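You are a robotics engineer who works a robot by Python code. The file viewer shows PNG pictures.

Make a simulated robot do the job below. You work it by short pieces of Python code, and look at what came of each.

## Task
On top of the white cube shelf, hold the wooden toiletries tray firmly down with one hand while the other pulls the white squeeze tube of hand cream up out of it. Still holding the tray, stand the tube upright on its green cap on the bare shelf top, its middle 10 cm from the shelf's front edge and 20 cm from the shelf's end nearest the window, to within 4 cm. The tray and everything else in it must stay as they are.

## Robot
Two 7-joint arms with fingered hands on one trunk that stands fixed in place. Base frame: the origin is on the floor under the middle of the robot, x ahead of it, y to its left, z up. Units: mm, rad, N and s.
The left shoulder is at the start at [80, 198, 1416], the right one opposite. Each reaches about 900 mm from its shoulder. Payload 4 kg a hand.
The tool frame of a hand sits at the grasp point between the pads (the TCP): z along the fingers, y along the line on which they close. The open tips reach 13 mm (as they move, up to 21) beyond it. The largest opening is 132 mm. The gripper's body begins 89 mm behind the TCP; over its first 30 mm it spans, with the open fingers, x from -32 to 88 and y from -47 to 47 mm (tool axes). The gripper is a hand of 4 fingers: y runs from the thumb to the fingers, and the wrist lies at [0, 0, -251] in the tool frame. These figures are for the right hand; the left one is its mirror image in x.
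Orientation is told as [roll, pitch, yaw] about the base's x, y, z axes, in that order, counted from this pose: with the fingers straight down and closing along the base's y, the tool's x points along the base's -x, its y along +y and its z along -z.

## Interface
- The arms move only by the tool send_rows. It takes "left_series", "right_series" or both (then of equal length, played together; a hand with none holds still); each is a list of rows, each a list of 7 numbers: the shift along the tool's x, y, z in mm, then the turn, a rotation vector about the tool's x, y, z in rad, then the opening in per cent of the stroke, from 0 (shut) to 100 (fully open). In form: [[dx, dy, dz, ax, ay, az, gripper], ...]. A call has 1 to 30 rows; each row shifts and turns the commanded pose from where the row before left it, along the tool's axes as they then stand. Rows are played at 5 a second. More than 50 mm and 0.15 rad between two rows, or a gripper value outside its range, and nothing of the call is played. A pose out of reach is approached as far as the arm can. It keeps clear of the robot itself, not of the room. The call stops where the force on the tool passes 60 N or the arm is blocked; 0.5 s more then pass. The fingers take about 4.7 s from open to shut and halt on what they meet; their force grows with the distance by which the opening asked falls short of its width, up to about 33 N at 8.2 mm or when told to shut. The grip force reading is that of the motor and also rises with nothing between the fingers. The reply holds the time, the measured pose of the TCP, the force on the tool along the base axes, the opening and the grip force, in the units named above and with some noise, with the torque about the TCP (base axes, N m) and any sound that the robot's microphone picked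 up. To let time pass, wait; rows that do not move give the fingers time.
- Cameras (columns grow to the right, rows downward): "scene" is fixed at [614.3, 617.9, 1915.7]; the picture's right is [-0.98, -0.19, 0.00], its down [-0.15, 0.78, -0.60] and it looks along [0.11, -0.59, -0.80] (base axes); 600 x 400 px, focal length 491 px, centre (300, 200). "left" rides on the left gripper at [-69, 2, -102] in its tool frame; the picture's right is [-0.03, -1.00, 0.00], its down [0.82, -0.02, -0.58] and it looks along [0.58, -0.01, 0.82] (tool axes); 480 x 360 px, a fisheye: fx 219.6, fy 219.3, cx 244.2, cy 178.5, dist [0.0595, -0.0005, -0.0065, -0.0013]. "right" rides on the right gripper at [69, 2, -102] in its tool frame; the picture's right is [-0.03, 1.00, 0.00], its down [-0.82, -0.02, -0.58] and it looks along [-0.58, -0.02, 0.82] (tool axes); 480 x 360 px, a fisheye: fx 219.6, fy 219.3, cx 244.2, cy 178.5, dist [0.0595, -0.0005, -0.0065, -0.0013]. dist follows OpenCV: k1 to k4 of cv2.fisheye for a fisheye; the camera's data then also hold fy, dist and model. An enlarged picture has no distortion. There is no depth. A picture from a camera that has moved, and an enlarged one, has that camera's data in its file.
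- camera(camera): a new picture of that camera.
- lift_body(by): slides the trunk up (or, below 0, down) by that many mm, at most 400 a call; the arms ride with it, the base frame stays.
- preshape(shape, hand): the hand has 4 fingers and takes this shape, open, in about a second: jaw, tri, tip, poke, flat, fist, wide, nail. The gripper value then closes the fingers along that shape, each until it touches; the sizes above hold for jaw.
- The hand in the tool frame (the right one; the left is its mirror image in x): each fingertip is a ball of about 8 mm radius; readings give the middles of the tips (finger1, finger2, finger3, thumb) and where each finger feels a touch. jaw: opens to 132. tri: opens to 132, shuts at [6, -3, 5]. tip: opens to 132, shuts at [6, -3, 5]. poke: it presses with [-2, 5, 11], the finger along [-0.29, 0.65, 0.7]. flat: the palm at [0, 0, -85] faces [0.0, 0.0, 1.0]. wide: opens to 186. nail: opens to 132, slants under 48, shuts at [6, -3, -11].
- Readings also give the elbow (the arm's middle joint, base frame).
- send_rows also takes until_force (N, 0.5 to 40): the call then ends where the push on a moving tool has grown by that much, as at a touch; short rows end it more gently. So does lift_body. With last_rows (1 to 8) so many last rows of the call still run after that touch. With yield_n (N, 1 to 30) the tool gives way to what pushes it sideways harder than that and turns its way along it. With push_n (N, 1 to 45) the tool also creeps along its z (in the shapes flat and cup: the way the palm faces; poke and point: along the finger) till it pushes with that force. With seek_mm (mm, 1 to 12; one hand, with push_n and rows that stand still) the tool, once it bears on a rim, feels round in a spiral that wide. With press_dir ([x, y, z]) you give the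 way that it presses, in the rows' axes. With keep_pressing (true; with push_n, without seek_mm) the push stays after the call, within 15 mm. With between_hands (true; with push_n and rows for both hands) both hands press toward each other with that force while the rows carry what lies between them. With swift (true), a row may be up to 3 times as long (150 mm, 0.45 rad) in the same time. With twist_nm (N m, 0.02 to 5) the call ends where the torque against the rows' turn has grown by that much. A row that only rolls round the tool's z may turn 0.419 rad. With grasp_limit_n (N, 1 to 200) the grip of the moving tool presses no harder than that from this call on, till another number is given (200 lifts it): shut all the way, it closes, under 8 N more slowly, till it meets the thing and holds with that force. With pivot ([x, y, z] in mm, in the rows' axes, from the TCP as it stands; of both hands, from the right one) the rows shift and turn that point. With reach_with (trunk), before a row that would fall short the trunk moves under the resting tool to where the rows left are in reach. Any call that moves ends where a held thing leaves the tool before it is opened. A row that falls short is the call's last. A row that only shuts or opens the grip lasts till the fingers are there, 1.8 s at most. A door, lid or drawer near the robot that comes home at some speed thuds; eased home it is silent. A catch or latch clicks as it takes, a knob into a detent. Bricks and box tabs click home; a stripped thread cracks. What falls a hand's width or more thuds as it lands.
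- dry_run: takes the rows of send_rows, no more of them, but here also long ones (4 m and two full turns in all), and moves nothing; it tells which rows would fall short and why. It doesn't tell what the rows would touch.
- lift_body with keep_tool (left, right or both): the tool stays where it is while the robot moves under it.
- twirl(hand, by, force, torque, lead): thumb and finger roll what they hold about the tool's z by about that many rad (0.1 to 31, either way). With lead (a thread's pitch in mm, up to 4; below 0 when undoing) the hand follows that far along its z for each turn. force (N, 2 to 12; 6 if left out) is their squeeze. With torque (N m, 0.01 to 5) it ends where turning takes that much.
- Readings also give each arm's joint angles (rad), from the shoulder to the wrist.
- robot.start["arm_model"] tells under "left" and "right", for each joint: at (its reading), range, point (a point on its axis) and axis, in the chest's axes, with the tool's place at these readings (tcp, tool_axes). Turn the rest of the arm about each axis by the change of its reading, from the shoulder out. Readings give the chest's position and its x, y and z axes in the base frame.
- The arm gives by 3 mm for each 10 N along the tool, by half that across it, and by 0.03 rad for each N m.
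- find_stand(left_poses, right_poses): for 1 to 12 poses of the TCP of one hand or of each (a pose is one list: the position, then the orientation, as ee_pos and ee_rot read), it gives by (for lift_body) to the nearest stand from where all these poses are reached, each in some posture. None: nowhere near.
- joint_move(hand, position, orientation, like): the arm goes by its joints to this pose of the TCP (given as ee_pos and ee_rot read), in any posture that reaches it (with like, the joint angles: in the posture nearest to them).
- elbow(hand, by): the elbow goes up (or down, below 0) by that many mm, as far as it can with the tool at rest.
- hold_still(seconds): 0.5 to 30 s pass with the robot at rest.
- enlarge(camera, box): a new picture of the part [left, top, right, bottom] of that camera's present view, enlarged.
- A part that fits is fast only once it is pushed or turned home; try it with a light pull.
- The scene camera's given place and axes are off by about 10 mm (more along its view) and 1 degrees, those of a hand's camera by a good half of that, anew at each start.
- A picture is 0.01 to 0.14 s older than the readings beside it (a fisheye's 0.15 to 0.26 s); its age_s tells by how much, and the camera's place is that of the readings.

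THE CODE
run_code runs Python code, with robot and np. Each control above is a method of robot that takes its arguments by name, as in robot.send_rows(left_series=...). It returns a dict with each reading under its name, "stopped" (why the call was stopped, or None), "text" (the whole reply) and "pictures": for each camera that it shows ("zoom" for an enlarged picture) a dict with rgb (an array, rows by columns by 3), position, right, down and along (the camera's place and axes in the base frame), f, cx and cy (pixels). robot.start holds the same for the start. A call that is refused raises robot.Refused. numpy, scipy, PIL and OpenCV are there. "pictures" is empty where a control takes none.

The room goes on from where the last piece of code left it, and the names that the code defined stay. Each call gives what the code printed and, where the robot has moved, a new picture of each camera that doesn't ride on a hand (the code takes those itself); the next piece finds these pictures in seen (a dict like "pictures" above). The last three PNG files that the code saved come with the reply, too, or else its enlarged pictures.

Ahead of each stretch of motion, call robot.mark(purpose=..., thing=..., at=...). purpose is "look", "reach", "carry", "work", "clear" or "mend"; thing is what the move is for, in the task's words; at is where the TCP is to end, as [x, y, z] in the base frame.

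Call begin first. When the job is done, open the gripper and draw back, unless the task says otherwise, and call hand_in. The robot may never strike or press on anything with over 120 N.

Request:
begin()

```text
The code runs in /workdir/runs/start0.
t: 0.0
left_ee_pos: [582.4, 256.9, 1235.8]
left_ee_rot: [-0.001, 0.001, 0.0]
left_wrist_force: [-0.4, 0.2, 0.1]
left_moment: [0.0, 0.0, 0.01]
left_width: 131.8
left_finger_force: 0.1
left_shape: jaw
left_fingertips: [[-18.0, 73.8, 4.9], [18.0, 73.7, 5.1], [18.3, -74.5, 4.9], [-18.6, -74.2, 4.8]]
left_joint angles: [0.12, 0.497, 1.532, 0.033, 1.845, 2.862, -2.988]
left_elbow: [294.9, 223.1, 1377.3]
right_ee_pos: [577.1, -268.5, 1234.8]
right_ee_rot: [0.001, -0.003, 0.0]
right_wrist_force: [-0.4, 0.2, 0.5]
right_moment: [-0.02, 0.02, -0.02]
right_width: 131.8
right_finger_force: 0.1
right_shape: jaw
right_fingertips: [[18.3, 74.5, 4.5], [-17.9, 74.1, 5.0], [-18.3, -74.3, 4.6], [17.8, -73.6, 5.1]]
right_joint angles: [0.145, 0.475, 1.559, 0.033, 1.845, 2.862, 0.129]
right_elbow: [291.3, -228.8, 1373.4]
trunk travel left (down, up): [-825.0, 15.0]
chest position: [4.8, 0.6, 1415.9]
chest axes: [[1.0, 0.0, -0.0032], [0.0, 1.0, 0.0], [0.0032, 0.0, 1.0]]
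at 0 s; pictures: scene
```

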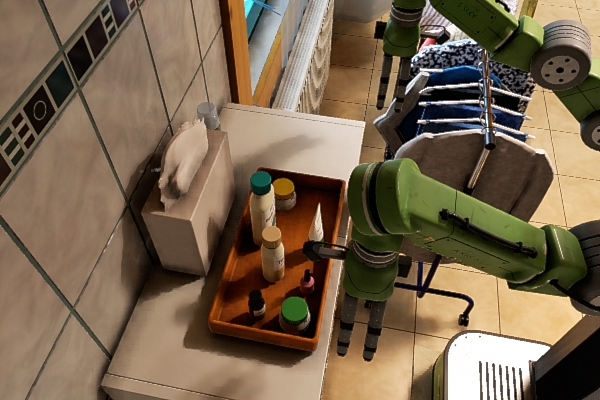

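```python
from PIL import Image
import json
print(robot.start.keys())
print(robot.start['arm_model'])
def save(p,name,s=1):
    im=Image.fromarray(np.array(p['rgb']).astype(np.uint8))
    if s!=1: im=im.resize((int(im.width*s),int(im.height*s)),Image.LANCZOS)
    im.save(name)
S0=robot.start['pictures']['scene']
print({k:v for k,v in S0.items() if k!='rgb'})
z=robot.enlarge(camera='scene',box=[180,140,390,370]); Z0=z['pictures']['zoom']
print({k:v for k,v in Z0.items() if k!='rgb'}, Z0['rgb'].shape)
save(Z0,'z0.png')
L0=robot.camera(camera='left')['pictures']['left']; save(L0,'l0.png',2)
R0=robot.camera(camera='right')['pictures']['right']; save(R0,'r0.png',2)
print({k:v for k,v in L0.items() if k!='rgb'})
print({k:v for k,v in R0.items() if k!='rgb'})
```

```text
dict_keys(['stopped', 'text', 't', 'left_ee_pos', 'left_ee_rot', 'left_wrist_force', 'left_moment', 'left_width', 'left_finger_force', 'left_shape', 'left_fingertips', 'left_joint angles', 'left_elbow', 'right_ee_pos', 'right_ee_rot', 'right_wrist_force', 'right_moment', 'right_width', 'right_finger_force', 'right_shape', 'right_fingertips', 'right_joint angles', 'right_elbow', 'trunk travel left (down, up)', 'chest position', 'chest axes', 'pictures', 'arm_model'])
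{'left': {'at': [0.11973, 0.49794, 1.53327, 0.03368, 1.84446, 2.86304, -2.988], 'range': [[-1.8675, 1.8675], [-1.15192, 2.16421], [-0.45379, 1.65806], [0.03491, 2.56563], [-2.86234, 2.86234], [-2.86234, 2.86234], [-3.00197, 3.00197]], 'point': [[75.2, 197.6, 100.4], [75.5, 197.6, 0.4], [155.6, 207.2, -146.9], [288.8, 223.2, -39.6], [391.1, 235.5, -24.7], [572.1, 257.3, 74.3], [572.6, 257.3, 4.3]], 'axis': [[-0.0032, 0.0, 1.0], [0.1194, -0.9929, 0.0004], [0.1194, -0.9929, 0.0004], [0.1194, -0.9929, 0.0004], [-0.8726, -0.1051, -0.477], [-0.8593, 0.1326, 0.4941], [-0.0071, -0.0001, 1.0]], 'slides': [False, False, False, False, False, False, False], 'tcp': [573.9, 257.3, -177.1], 'tool_axes': [[-1.0, 0.0001, -0.0071], [0.0001, 1.0, 0.0001], [0.0071, 0.0001, -1.0]]}, 'right': {'at': [0.14399, 0.47473, 1.5591, 0.03386, 1.84446, 2.86304, 0.1295], 'range': [[-1.8675, 1.8675], [-1.15192, 2.16421], [-0.45379, 1.65806], [0.03491, 2.56563], [-2.86234, 2.86234], [-2.86234, 2.86234], [-3.00197, 3.00197]], 'point': [[75.2, -197.5, 100.4], [75.5, -197.5, 0.4], [152.0, -208.5, -148.7], [284.4, -227.7, -41.1], [386.3, -242.5, -25.9], [566.5, -268.7, 73.6], [567.2, -268.7, 3.6]], 'axis': [[0.0032, 0.0, -1.0], [-0.1435, -0.9897, -0.0004], [-0.1435, -0.9897, -0.0004], [-0.1435, -0.9897, -0.0004], [0.8684, -0.1261, 0.4795], [0.8636, 0.1115, -0.4917], [0.01, -0.0007, -1.0]], 'slides': [False, False, False, False, False, False, False], 'tcp': [569.0, -268.9, -177.7], 'tool_axes': [[-1.0, 0.0001, -0.01], [0.0001, 1.0, -0.0007], [0.01, -0.0007, -1.0]]}}
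{'position': array([ 614.3,  617.9, 1915.7]), 'right': array([-0.9821, -0.1883,  0.    ]), 'down': array([-0.1501,  0.7827, -0.604 ]), 'along': array([ 0.1137, -0.5932, -0.797 ]), 'f': 491.1, 'cx': 300.0, 'cy': 200.0, 'age_s': 0.034}
{'position': array([ 614.3,  617.9, 1915.7]), 'right': array([-0.9821, -0.1883,  0.    ]), 'down': array([-0.1501,  0.7827, -0.604 ]), 'along': array([ 0.1137, -0.5932, -0.797 ]), 'f': 854.1, 'cx': 326.1, 'cy': 104.3, 'age_s': 0.034} (400, 600, 3)
{'position': array([ 649. ,  259. , 1337.1]), 'right': array([ 2.490e-02, -9.997e-01,  1.000e-04]), 'down': array([-0.8159, -0.0202,  0.5778]), 'along': array([-0.5776, -0.0145, -0.8162]), 'f': 219.6, 'cx': 244.2, 'cy': 178.5, 'fy': 219.3, 'dist': array([ 0.0595, -0.0005, -0.0065, -0.0013]), 'model': 'fisheye', 'age_s': 0.217}
{'position': array([ 507.2, -267.7, 1335.2]), 'right': array([ 2.480e-02,  9.997e-01, -7.000e-04]), 'down': array([ 0.8134, -0.0198,  0.5813]), 'along': array([ 0.5811, -0.015 , -0.8137]), 'f': 219.6, 'cx': 244.2, 'cy': 178.5, 'fy': 219.3, 'dist': array([ 0.0595, -0.0005, -0.0065, -0.0013]), 'model': 'fisheye', 'age_s': 0.236}
at 0 s; pictures: z0.png, l0.png, r0.png
```

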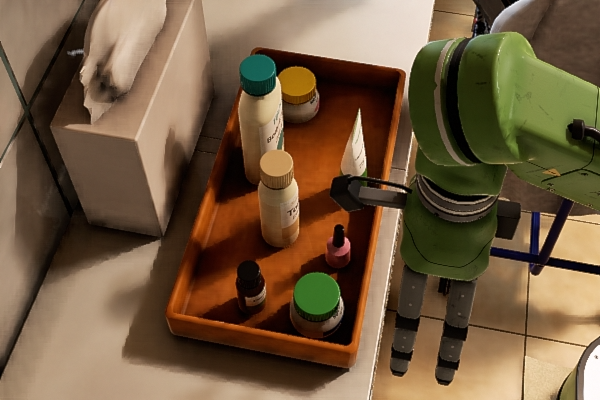

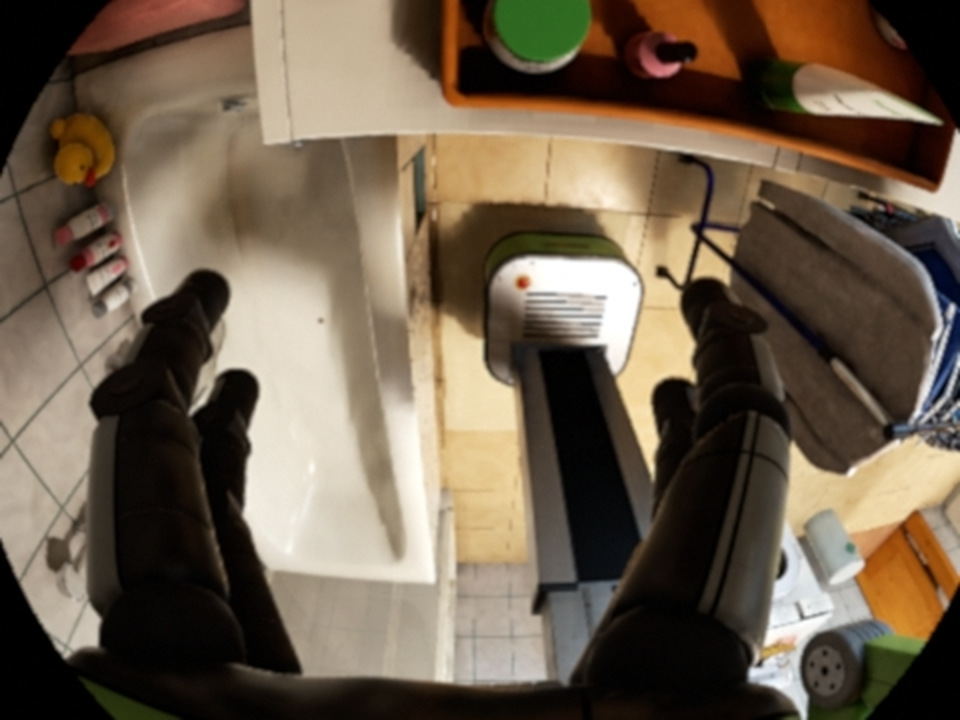

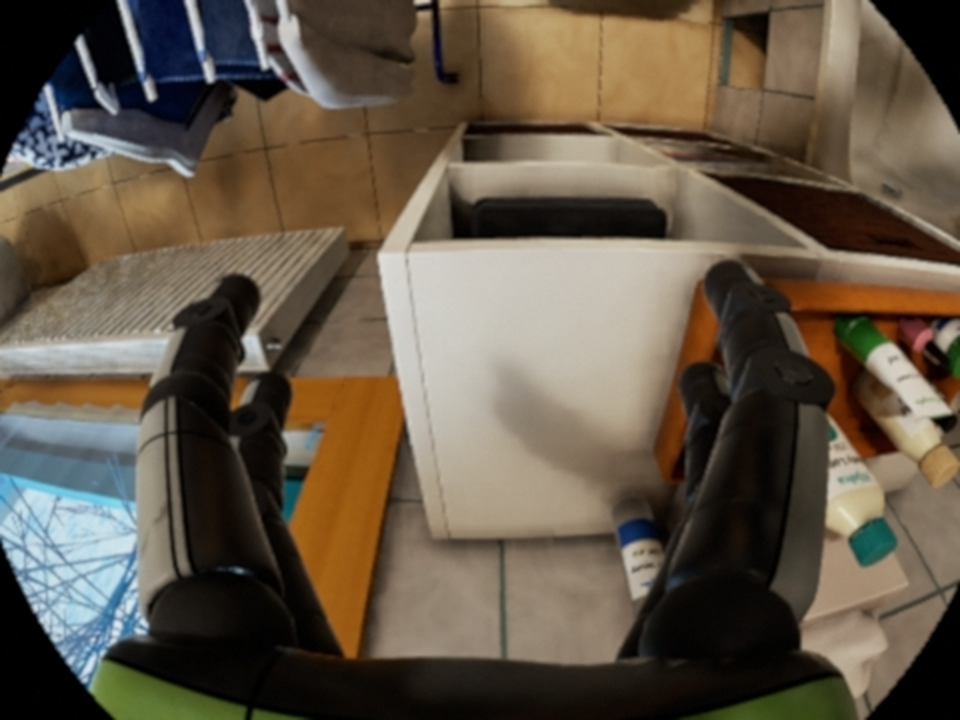

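```python
import cv2
def ray(p,u,v):
    if p.get('model')=='fisheye':
        K=np.array([[p['f'],0,p['cx']],[0,p['fy'],p['cy']],[0,0,1]])
        x=(u-p['cx'])/p['f']; y=(v-p['cy'])/p['fy']
        td=np.hypot(x,y); th=td; k=p['dist']
        for i in range(30):
            th=td/(1+k[0]*th**2+k[1]*th**4+k[2]*th**6+k[3]*th**8)
        d=np.array([x/td*np.sin(th),y/td*np.sin(th),np.cos(th)])
    else:
        d=np.array([(u-p['cx'])/p['f'],(v-p['cy'])/p.get('fy',p['f']),1])
    d=d[0]*np.array(p['right'])+d[1]*np.array(p['down'])+d[2]*np.array(p['along'])
    return np.array(p['position'],float),d/np.linalg.norm(d)
def proj(p,X):
    d=np.array(X,float)-np.array(p['position'])
    c=np.array([d@p['right'],d@p['down'],d@p['along']])
    if p.get('model')=='fisheye':
        r=np.hypot(c[0],c[1]); th=np.arctan2(r,c[2]);k=p['dist']
        td=th*(1+k[0]*th**2+k[1]*th**4+k[2]*th**6+k[3]*th**8)
        return np.array([p['cx']+p['f']*td*c[0]/r,p['cy']+p['fy']*td*c[1]/r])
    return np.array([p['cx']+p['f']*c[0]/c[2],p['cy']+p.get('fy',p['f'])*c[1]/c[2]])
def tri(*obs):
    A=np.zeros((3,3));b=np.zeros(3);rs=[]
    for p,u,v in obs:
        o,d=ray(p,u,v);M=np.eye(3)-np.outer(d,d);A+=M;b+=M@o;rs.append((o,M))
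    X=np.linalg.solve(A,b)
    return X.round(1),[round(float(np.linalg.norm(M@(X-o))),1) for o,M in rs]
def onz(p,u,v,z):
    o,d=ray(p,u,v);return (o+d*(z-o[2])/d[2]).round(1)
def zoom(cam,box,name,s=1.6):
    p=robot.enlarge(camera=cam,box=box)['pictures']['zoom']; save(p,name,s); print(name,p['rgb'].shape,p['f'],p['cx'],p['cy']); return p
Z1=zoom('scene',[280,180,370,270],'z1.png',1)
Z2=zoom('left',[350,0,480,110],'z2.png',1)
Z3=zoom('right',[380,120,480,250],'z3.png',1)
```

```text
z1.png (400, 600, 3) 2182.8 188.9 88.9
z2.png (480, 480, 3) 266.5 -91.8 571.4
z3.png (480, 480, 3) 466.3 -323.0 215.9
at 0 s; pictures: z1.png, z2.png, z3.png
```

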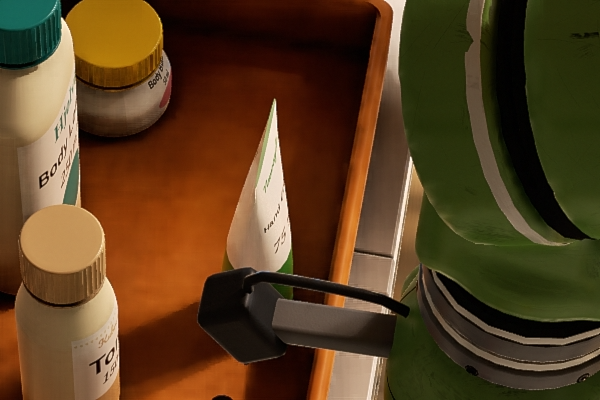

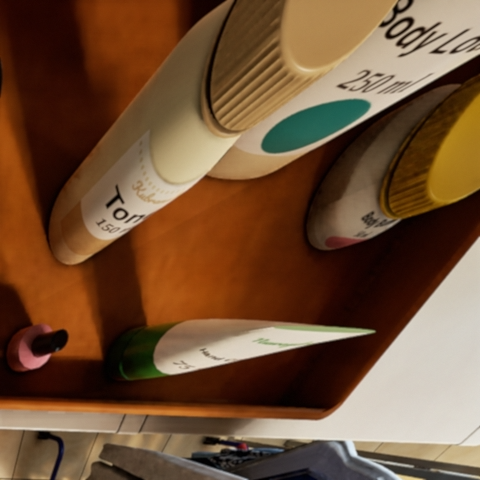

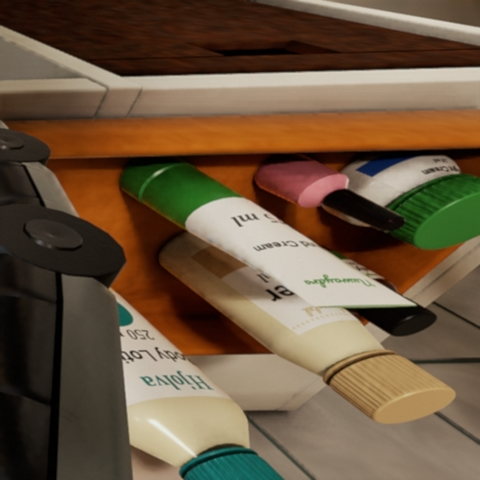

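```python
Z4=zoom('right',[160,90,400,300],'z4.png',2)
Z5=zoom('left',[110,0,350,110],'z5.png',2)
Z6=zoom('scene',[180,80,400,220],'z6.png',2)
```

```text
z4.png (480, 480, 3) 352.0 154.4 200.4
z5.png (480, 480, 3) 314.5 275.5 473.9
z6.png (400, 600, 3) 1339.5 327.3 336.4
at 0 s; pictures: z4.png, z5.png, z6.png
```

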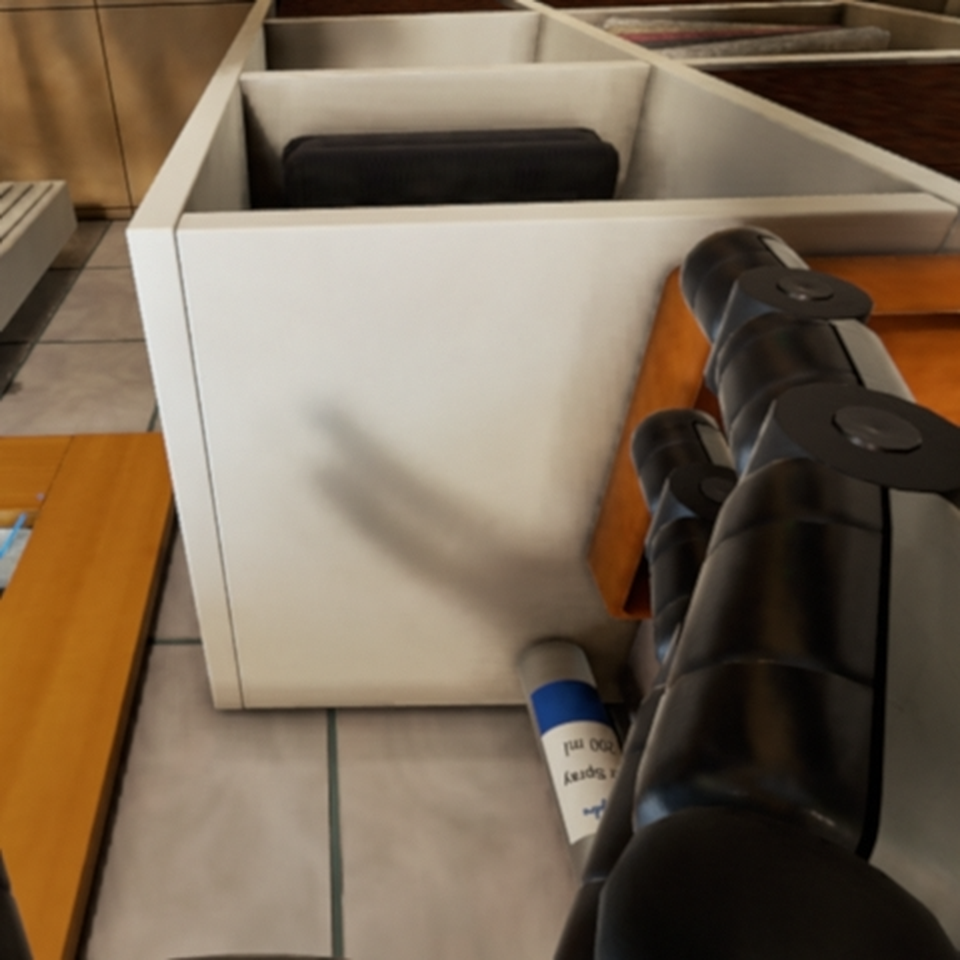

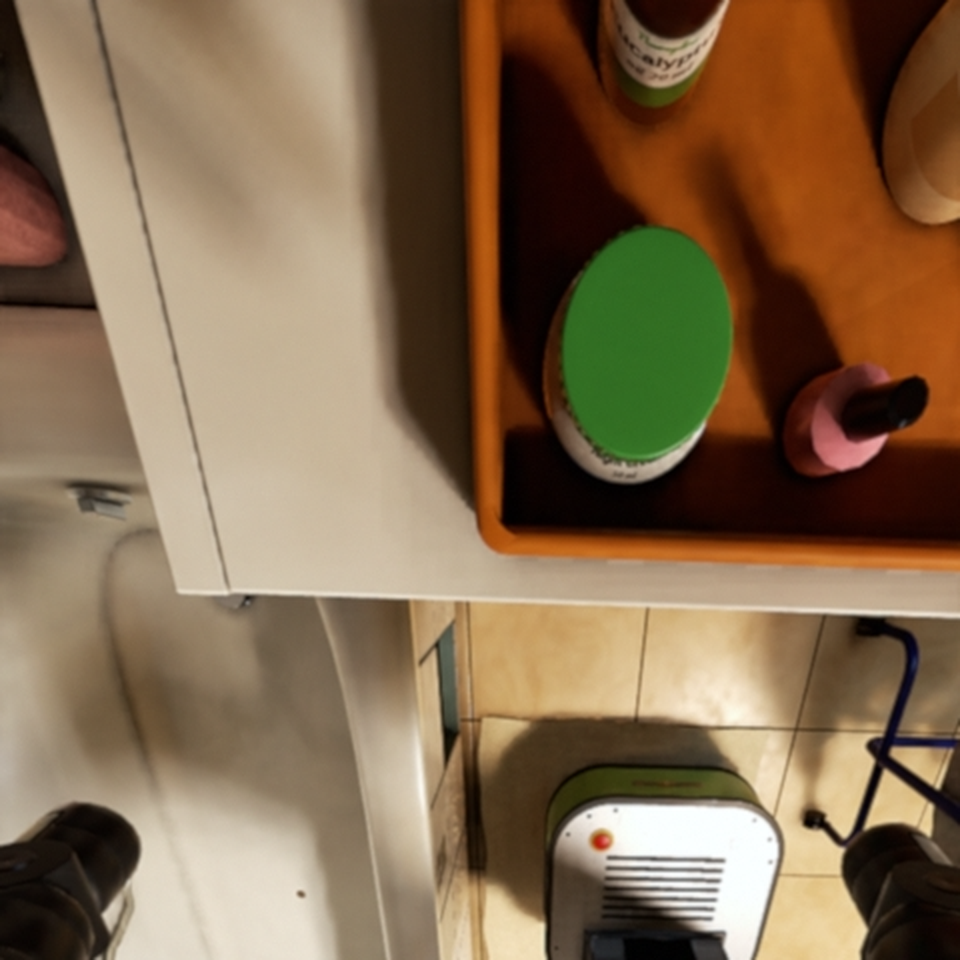

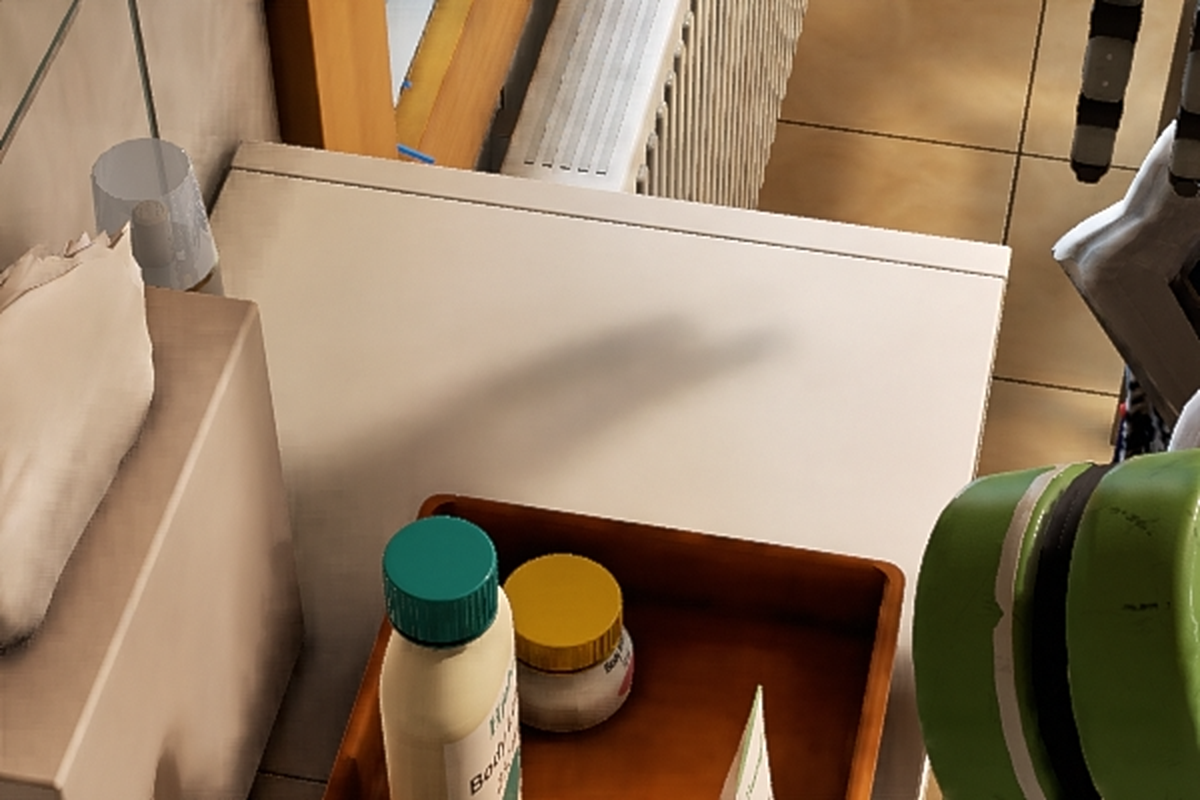

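```python
print('FR',tri((Z6,505.5,124),(Z4,63.5,114.5)))
print('BR',tri((Z6,120.5,71),(Z4,107,354.5)))
print('crimp far',tri((Z1,275,98),(Z2,377,331)),tri((Z1,275,98),(Z3,330,310)),tri((Z2,377,331),(Z3,330,310)))
print('crimp near',tri((Z1,257,192),(Z2,277,325)),tri((Z1,257,192),(Z3,418,305)),tri((Z2,277,325),(Z3,418,305)))
print('green jar top',tri((Z0,317,294),(Z5,323.5,171)))
print('nail top',tri((Z0,338,229),(Z5,454,201)),tri((Z0,338,229),(Z3,397,222)),tri((Z5,454,201),(Z3,397,222)))
print('toner top',tri((Z1,62,240),(Z3,415,404)))
print('tray FL',tri((Z0,355,352),(Z5,243,272)))
print('tray FR',tri((Z0,405,71),(Z2,330,417)))
for z in (1070,1080,1090,1100,1110):
    print(z,onz(Z5,88.5,296.5,z),onz(Z5,479,308,z),onz(Z4,63.5,114.5,z),onz(Z4,107,354.5,z),onz(Z4,476,105,z),onz(Z6,505.5,124,z),onz(S0,101,385,z),onz(S0,322,398,z))
```

```text
FR (array([ 630.2, -356.9, 1001.8]), [8.5, 8.5])
BR (array([1011.7, -347.3, 1021.8]), [11.8, 11.8])
crimp far (array([ 674.6,   86.7, 1205.5]), [5.7, 5.7]) (array([ 687.2,   58.4, 1169.9]), [3.9, 3.9]) (array([ 678. ,   43.6, 1176.3]), [5.1, 5.1])
crimp near (array([ 672. ,  147.5, 1226.7]), [5.8, 5.8]) (array([ 687.2,  105.9, 1167. ]), [4.4, 4.4]) (array([ 678.9,   89.2, 1173.9]), [4.7, 4.7])
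green jar top (array([ 697.1,  226.8, 1041.8]), [2.5, 2.5])
nail top (array([696.8,  86.7, 937.2]), [3.9, 3.9]) (array([ 687.7,  174.4, 1101.6]), [1.6, 1.6]) (array([ 678.5,  159.7, 1109.1]), [4.7, 4.7])
toner top (array([ 758.5,  151.5, 1178.3]), [3.5, 3.5])
tray FL (array([ 641.3,  284.7, 1049.4]), [6.0, 6.0])
tray FR (array([ 640.3,  -39. , 1121.9]), [3.7, 3.7])
1070 [ 618.1  397.3 1070. ] [ 617.8  103.9 1070. ] [ 611.6 -342.2 1070. ] [ 950.1 -342.8 1070. ] [ 611.8  -21.1 1070. ] [ 622.6 -277.4 1070. ] [ 990.   434.6 1070. ] [ 621.8  385.4 1070. ]
1080 [ 619.2  392.1 1080. ] [ 618.9  109.8 1080. ] [ 607.7 -339.4 1080. ] [ 933.4 -339.9 1080. ] [ 607.9  -30.4 1080. ] [ 622.5 -266.8 1080. ] [ 985.5  436.8 1080. ] [ 621.7  388.1 1080. ]
1090 [ 620.4  386.9 1090. ] [ 620.1  115.6 1090. ] [ 603.8 -336.6 1090. ] [ 916.7 -337.1 1090. ] [ 603.9  -39.7 1090. ] [ 622.4 -256.2 1090. ] [ 981.1  438.9 1090. ] [ 621.6  390.9 1090. ]
1100 [ 621.6  381.7 1100. ] [ 621.3  121.4 1100. ] [ 599.8 -333.8 1100. ] [ 900.  -334.3 1100. ] [ 600.  -49. 1100.] [ 622.3 -245.6 1100. ] [ 976.6  441.1 1100. ] [ 621.5  393.6 1100. ]
1110 [ 622.7  376.6 1110. ] [ 622.4  127.2 1110. ] [ 595.9 -331.  1110. ] [ 883.3 -331.5 1110. ] [ 596.   -58.3 1110. ] [ 622.2 -235.1 1110. ] [ 972.2  443.3 1110. ] [ 621.4  396.4 1110. ]
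at 0 s; pictures: none, as the robot has not moved
```

```python
Z7=zoom('scene',[200,250,390,375],'z7.png',2)
Z8=zoom('left',[300,10,420,100],'z8.png',2)
Z9=zoom('right',[400,120,480,230],'z9.png',2)
```

```text
z7.png (400, 600, 3) 1550.9 315.8 -155.3
z8.png (480, 480, 3) 481.9 -129.7 623.2
z9.png (480, 480, 3) 555.9 -459.5 254.7
at 0 s; pictures: z7.png, z8.png, z9.png
```

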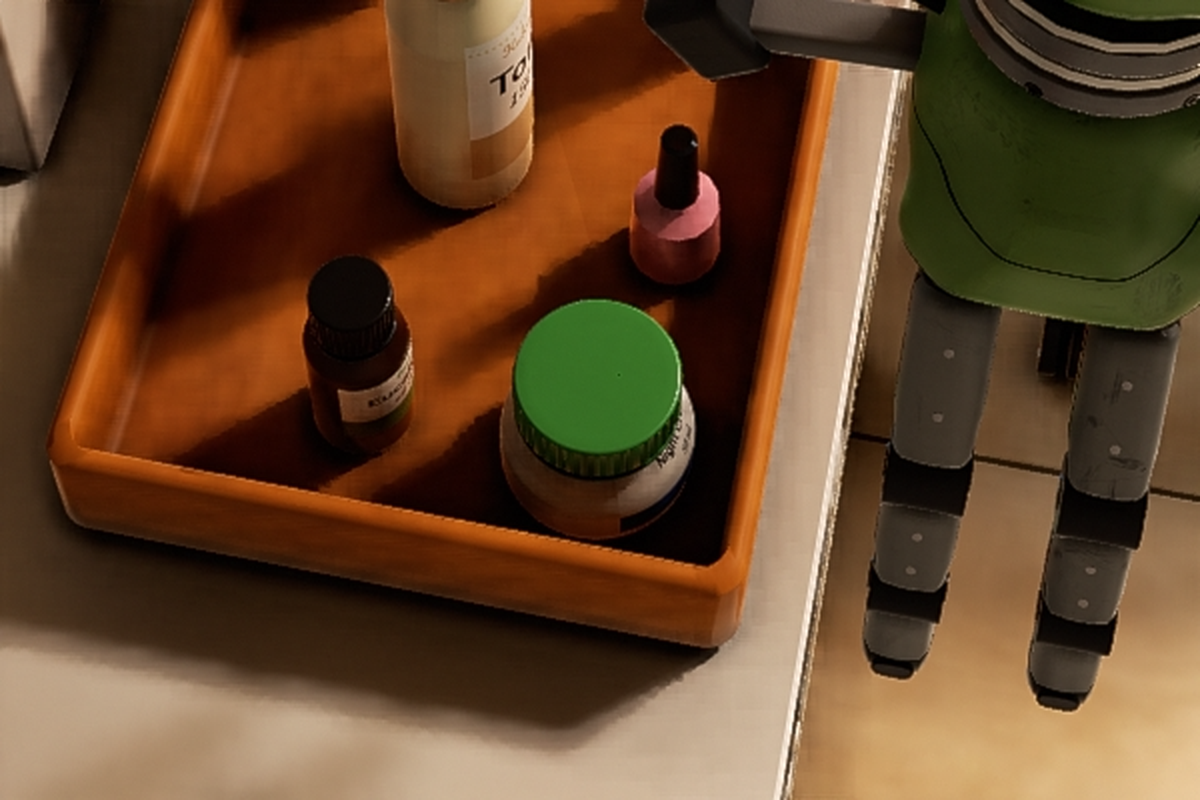

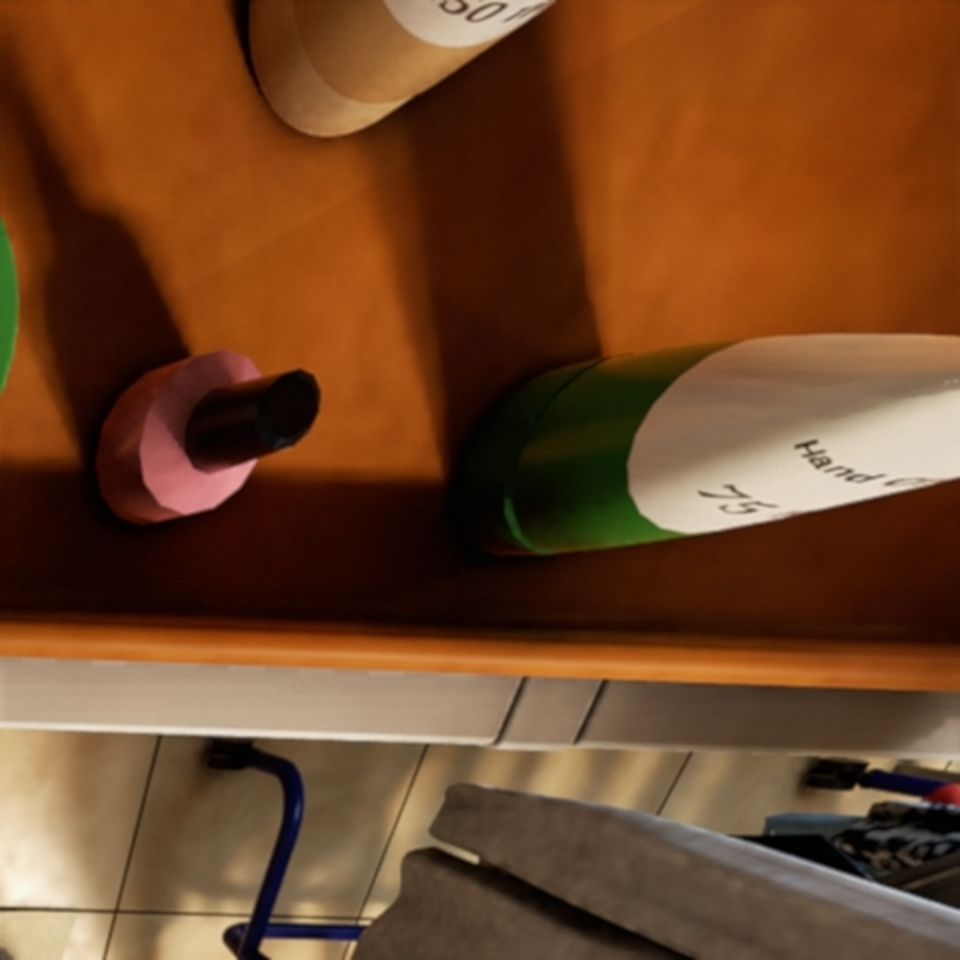

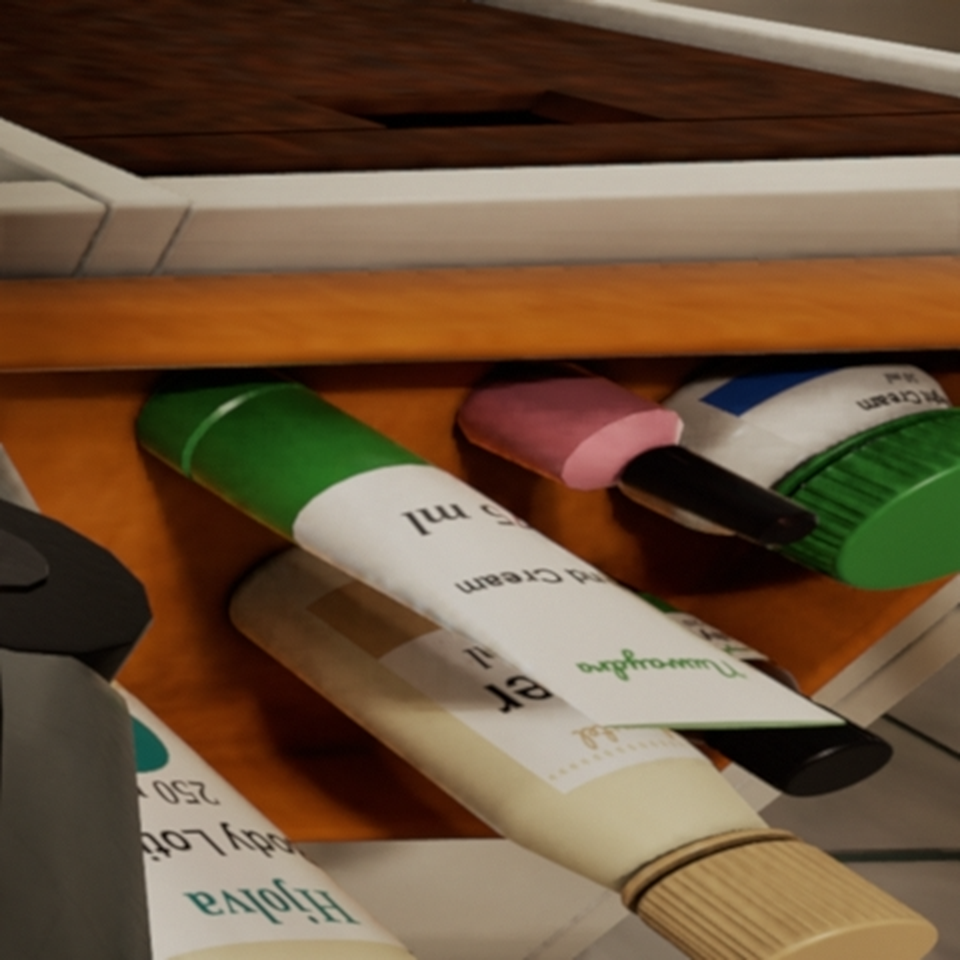

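```python
Z10=zoom('scene',[320,20,470,160],'z10.png',2)
Z11=zoom('right',[150,0,370,130],'z11.png',2)
Z12=zoom('scene',[330,230,560,400],'z12.png',2)
```

```text
z10.png (400, 600, 3) 1403.2 28.6 514.3
z11.png (480, 480, 3) 349.9 198.3 479.2
z12.png (400, 600, 3) 1155.6 -41.2 -70.6
at 0 s; pictures: z10.png, z11.png, z12.png
```

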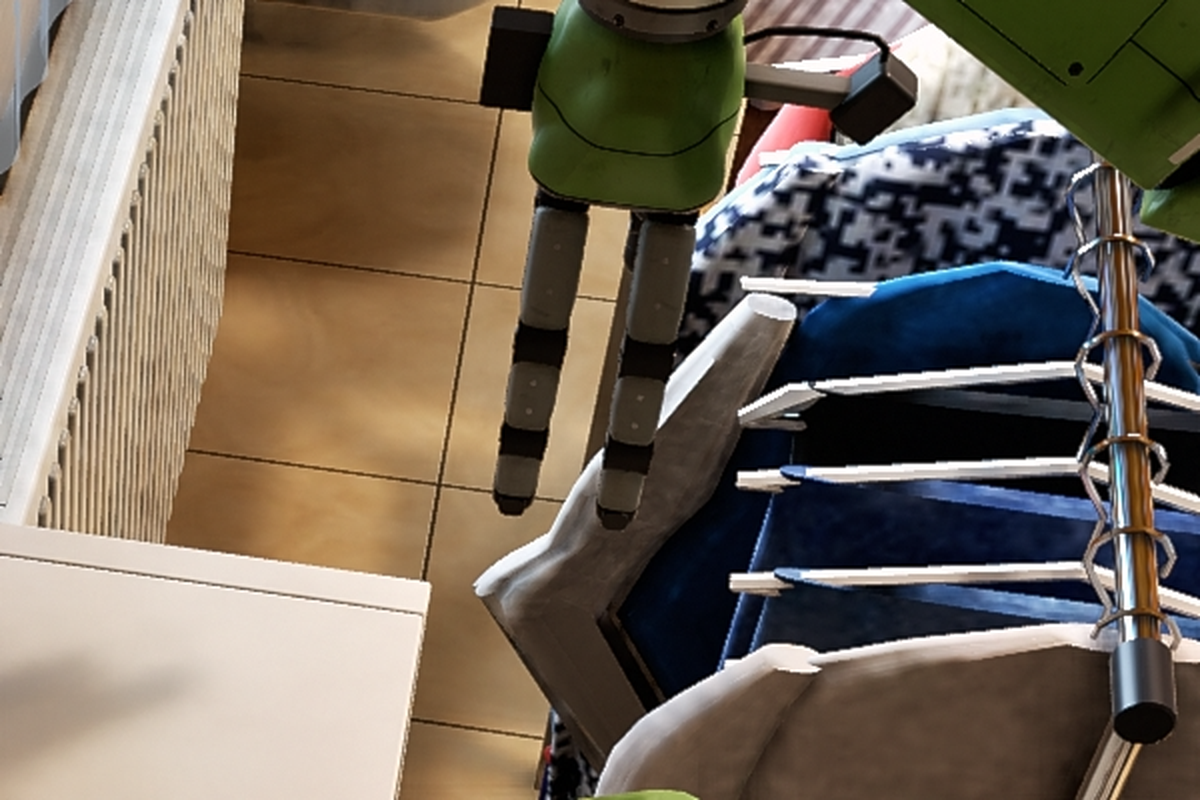

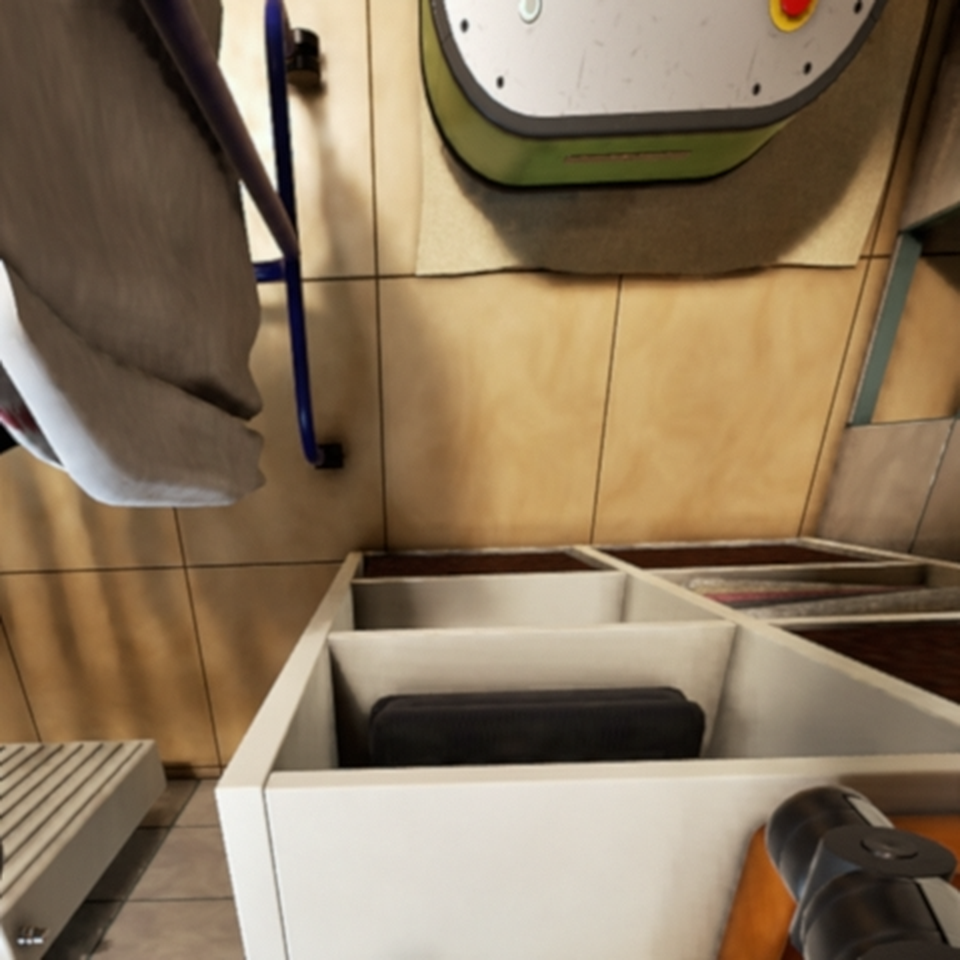

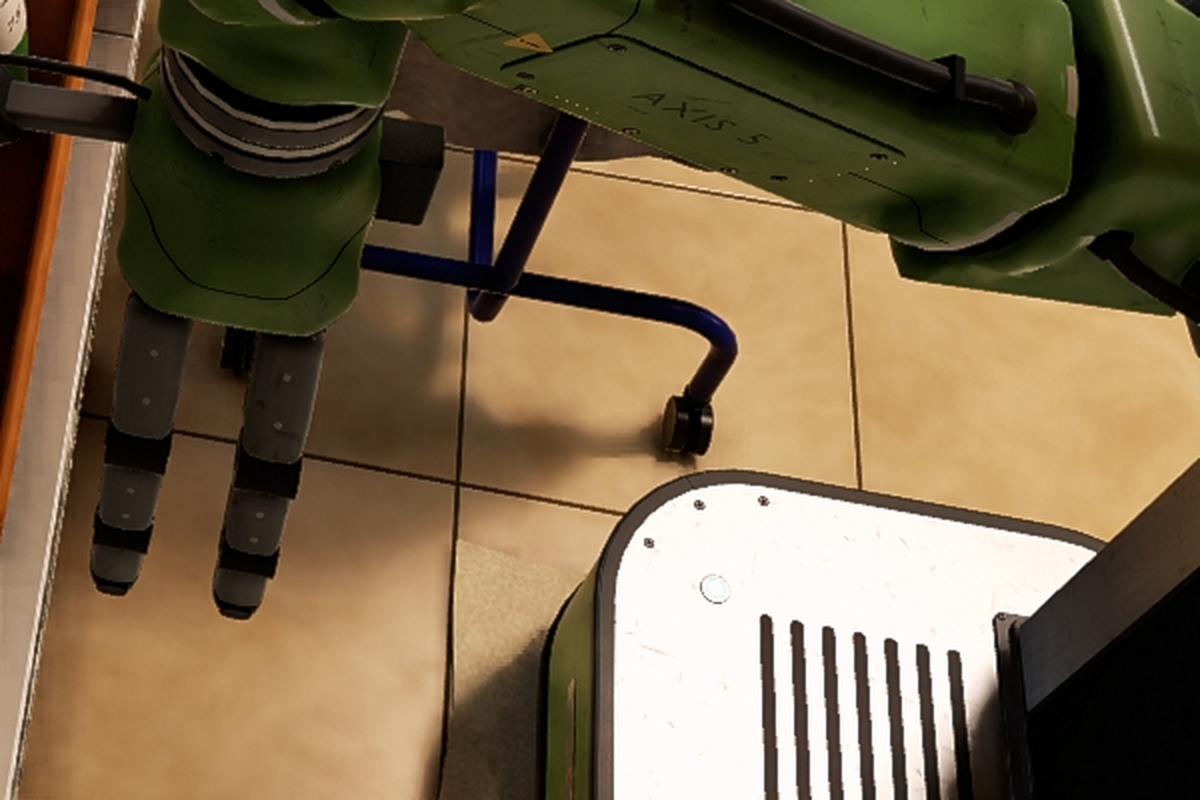

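```python
from scipy.spatial.transform import Rotation as Rot
from scipy.optimize import least_squares
R00=np.diag([-1.,1,-1])
def Rof(rpy): return Rot.from_euler('xyz',rpy).as_matrix()@R00
def rpyof(R): return Rot.from_matrix(R@R00.T).as_euler('xyz')
st=robot.start
def tool2base(r,h,v): return np.array(r[h+'_ee_pos'])+Rof(r[h+'_ee_rot'])@np.array(v,float)
for p in (S0,Z0,Z1,Z6,Z7,Z10,Z12): p['cam']='scene'
for p in (L0,Z2,Z5,Z8): p['cam']='left'
for p in (R0,Z3,Z4,Z9,Z11): p['cam']='right'
def corr(p,c):
    M=np.array([p['right'],p['down'],p['along']]).T
    M2=M@Rot.from_rotvec(c[3:]).as_matrix()
    q=dict(p); q['position']=np.array(p['position'])+M@c[:3]; q['right'],q['down'],q['along']=M2.T
    return q
h=lambda p,u,v:(p,u/2,v/2)
pts={
'FR':[h(Z6,1011,248),h(Z10,430,583),h(Z4,127,229),h(Z11,215,787)],
'FRs':[h(Z6,1006,278),h(Z4,176,229),h(Z11,264,787)],
'BR':[h(Z6,241,142),h(Z4,214,709)],
'BRs':[h(Z6,231,167),h(Z4,244,708)],
'seamL':[h(Z8,497,741),h(Z9,191,204),(Z1,394,258)],
'seamR':[h(Z8,577,742),h(Z9,108,207)],
'FL':[h(Z5,177,593)],
'crimpR':[(Z1,275,98),(Z2,377,331),h(Z9,603,727)],
'crimpL':[(Z1,257,192),(Z2,277,325),h(Z9,845,722)],
'nail':[h(Z7,679,140),h(Z8,291,408),h(Z9,789,529),h(Z5,907,402)],
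'gjar':[h(Z7,597,375),h(Z5,647,342)],
'euca':[h(Z7,349,292),h(Z9,840,767)],
'toner':[(Z1,62,240),(Z3,415,404)],
}
shelfpts=['FR','FRs','BR','BRs','seamL','seamR','FL']
known=[(h(Z7,896,650),tool2base(st,'left',[-18,74,5]),2.5),(h(Z7,1062,682),tool2base(st,'left',[18,74,5]),2.5),
(h(Z10,514,496),tool2base(st,'right',[-18,74,5]),2.5),(h(Z10,616,510),tool2base(st,'right',[18,74,5]),2.5),
(h(R0,237,297),tool2base(st,'right',[18,-74,5]),2),(h(R0,270,392),tool2base(st,'right',[-18,-74,5]),2),
(h(R0,729,285),tool2base(st,'right',[18,74,5]),2),(h(R0,703,385),tool2base(st,'right',[-18,74,5]),2),
(h(L0,205,294),tool2base(st,'left',[-18,74,5]),2),(h(L0,237,389),tool2base(st,'left',[18,74,5]),2),
(h(L0,706,302),tool2base(st,'left',[-18,-74,5]),2),(h(L0,673,399),tool2base(st,'left',[18,-74,5]),2)]
grid=[(h(Z12,458,483),0,0),(h(Z11,377,277),0,0),(h(Z5,796,729),0,0),(h(Z8,117,911),0,0),(h(Z11,185,567),1,-1),(h(Z10,438,484),1,-2),(h(Z10,472,284),1,-3),(h(Z10,501,106),1,-4),(h(Z8,360,918),0,-1)]
for o,i,j in grid: print(i,j,onz(*o,0))
names=list(pts); cams=['scene','left','right']
def dres(o,C,X):
    oo,d=ray(corr(o[0],C[o[0]['cam']]),o[1],o[2]); v=X-oo
    return v-d*(v@d), np.linalg.norm(v)
def unpack(x):
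    C={c:x[6*i:6*i+6] for i,c in enumerate(cams)}
    return C,x[18:22],x[22],{n:x[23+3*i:26+3*i] for i,n in enumerate(names)}
def res(x):
    C,g,H,P=unpack(x); r=[]
    r+=list(C['scene']/[7,7,12,.012,.012,.012])
    for c in('left','right'): r+=list(C[c]/[4,4,6,.007,.007,.007])
    for n in names:
        for o in pts[n]:
            e,D=dres(o,C,P[n]); r+=list(e/(0.5+D*0.0008))
    for n in shelfpts: r.append((P[n][2]-H)/0.5)
    for o,X,s in known: r+=list(dres(o,C,X)[0]/s)
    for o,i,j in grid:
        X=np.array([g[0]+g[2]*(i*np.cos(g[3])-j*np.sin(g[3])),g[1]+g[2]*(i*np.sin(g[3])+j*np.cos(g[3])),0])
        r+=list(dres(o,C,X)[0]/4)
    return np.array(r)
def solve():
    global names
    names=list(pts)
    x0=np.r_[np.zeros(18),300,-300,330,0,1020,np.concatenate([tri(*pts[n])[0] if len(pts[n])>1 else onz(*pts[n][0],1020) for n in names])]
    s=least_squares(res,x0,x_scale='jac'); C,g,H,P=unpack(s.x)
    sd=np.sqrt(np.diag(np.linalg.inv(s.jac.T@s.jac)))
    print('cost',s.cost,len(s.fun),'H',H,sd[22],g)
    for c in cams: print(c,C[c].round(4))
    for i,n in enumerate(names): print(n,P[n].round(1),sd[23+3*i:26+3*i].round(1),[round(float(np.linalg.norm(dres(o,C,P[n])[0])),1) for o in pts[n]])
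    print([round(float(np.linalg.norm(dres(o,C,X)[0])),1) for o,X,s_ in known])
    return C,H,P
np.set_printoptions(suppress=True)
C,H,P=solve()
```

```text
0 0 [ 302.1 -231.8    0. ]
0 0 [ 302.4 -290.7    0. ]
0 0 [ 275.6 -262.7    0. ]
0 0 [ 275.8 -264.     0. ]
1 -1 [ 646.4 -626.8    0. ]
1 -2 [  641.3 -1553.8     0. ]
1 -3 [  639.5 -1875.3     0. ]
1 -4 [  639.1 -2200.1     0. ]
0 -1 [ 274.7 -599.1    0. ]
cost 2252.6258018162416 187 H 1030.690796740921 1.4535822296703094 [ 274.52377828 -283.54722936  452.24073252   -0.05989579]
scene [ 17.6722 -84.8408 -14.678   -0.0565  -0.0111  -0.0029]
left [ 7.938  -7.494  -2.8335 -0.0065  0.0244  0.0152]
right [13.9874 -1.2295  6.9873  0.0032 -0.0398 -0.0116]
FR [ 625.5 -350.3 1030.2] [1.3 1.6 1.5] [9.0, 8.6, 1.8, 1.9]
FRs [ 626.4 -329.  1030.5] [1.3 1.5 1.5] [8.5, 1.0, 0.9]
BR [1006.7 -353.7 1030.3] [2.7 2.1 1.5] [12.1, 3.5]
BRs [1005.6 -331.5 1030.3] [2.7 2.  1.5] [8.7, 2.5]
seamL [ 621.7   21.3 1031.4] [1.2 1.3 1.5] [3.1, 3.6, 7.1]
seamR [ 622.5    1.  1031.4] [1.3 1.4 1.5] [2.8, 3.1]
FL [ 620.2  397.9 1030.7] [1.8 1.9 1.5] [0.0]
crimpR [ 680.5   23.1 1169.9] [1.1 1.5 1.4] [1.9, 2.0, 3.0]
crimpL [ 681.7   70.3 1166.7] [1.1 1.5 1.5] [0.4, 1.8, 2.5]
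nail [ 682.8  141.  1097.6] [1.1 1.2 1.9] [0.7, 0.4, 1.5, 0.9]
gjar [ 693.4  217.9 1090.7] [1.6 1.8 7.5] [0.1, 0.0]
euca [ 766.8  212.8 1101.3] [1.6 1.9 2.1] [4.4, 2.6]
toner [ 750.9  117.5 1172.4] [1.4 1.7 1.8] [8.1, 4.0]
[7.4, 10.6, 3.7, 4.3, 9.2, 8.4, 1.6, 2.6, 3.4, 3.1, 1.8, 0.6]
at 0 s; pictures: none, as the robot has not moved
```

```python
grid=[(h(Z12,458,483),0,0),(h(Z11,377,277),0,0),(h(Z5,796,729),0,0),(h(Z8,117,911),0,0),(h(Z11,185,567),1,-1),(h(Z10,438,484),1,-4),(h(Z10,472,284),1,-5),(h(Z10,501,106),1,-6),(h(Z8,360,918),0,-1)]
C,H,P=solve()
cc=lambda p:corr(p,C[p['cam']])
for o,i,j in grid: print(i,j,onz(cc(o[0]),o[1],o[2],0))
```

```text
cost 80.58707397272646 187 H 1042.652111634021 1.4186560507981458 [ 297.1077087  -292.30409597  337.85136713    0.00209036]
scene [ 4.1338 -6.5527 16.352   0.0181  0.0035 -0.0036]
left [10.6877 -2.7509 -3.4345  0.0097  0.0143  0.0026]
right [ 3.7776  0.7892 -2.6264  0.0028 -0.0069  0.0034]
FR [ 621.1 -348.7 1042.6] [1.3 1.5 1.5] [0.8, 0.7, 0.1, 0.3]
FRs [ 621.6 -327.2 1042.6] [1.3 1.4 1.5] [0.5, 0.2, 0.2]
BR [ 996.5 -351.3 1042.5] [2.7 2.  1.5] [1.2, 0.4]
BRs [ 995.5 -329.3 1042.7] [2.6 2.  1.5] [1.1, 0.3]
seamL [ 622.6   30.3 1043. ] [1.2 1.3 1.4] [3.5, 1.2, 12.0]
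seamR [ 623.4   11.2 1042.4] [1.2 1.4 1.4] [0.4, 0.5]
FL [ 621.6  396.3 1042.7] [1.7 1.9 1.5] [0.0]
crimpR [ 680.8   35.8 1179.9] [1.1 1.5 1.4] [1.7, 0.6, 0.2]
crimpL [ 681.    83.4 1179.6] [1.1 1.5 1.5] [3.1, 1.0, 0.3]
nail [ 681.3  149.8 1115.7] [1.1 1.2 1.8] [1.8, 0.6, 0.5, 0.4]
gjar [ 693.4  219.4 1095.7] [1.4 1.6 5.2] [0.8, 0.3]
euca [ 762.1  221.4 1123. ] [1.5 1.9 2.1] [0.6, 0.4]
toner [ 750.9  131.4 1187.8] [1.4 1.7 1.8] [0.7, 0.4]
[4.6, 4.8, 0.9, 1.4, 0.4, 0.6, 0.9, 1.3, 0.1, 0.6, 1.7, 1.4]
0 0 [ 297.6 -286.9    0. ]
0 0 [ 297.1 -290.3    0. ]
0 0 [ 295.5 -294.5    0. ]
0 0 [ 295.7 -295.8    0. ]
1 -1 [ 639.6 -629.7    0. ]
1 -4 [  639.5 -1642.5     0. ]
1 -5 [  638.  -1977.7     0. ]
1 -6 [  637.9 -2318.5     0. ]
0 -1 [ 295.5 -634.8    0. ]
at 0 s; pictures: none, as the robot has not moved
```

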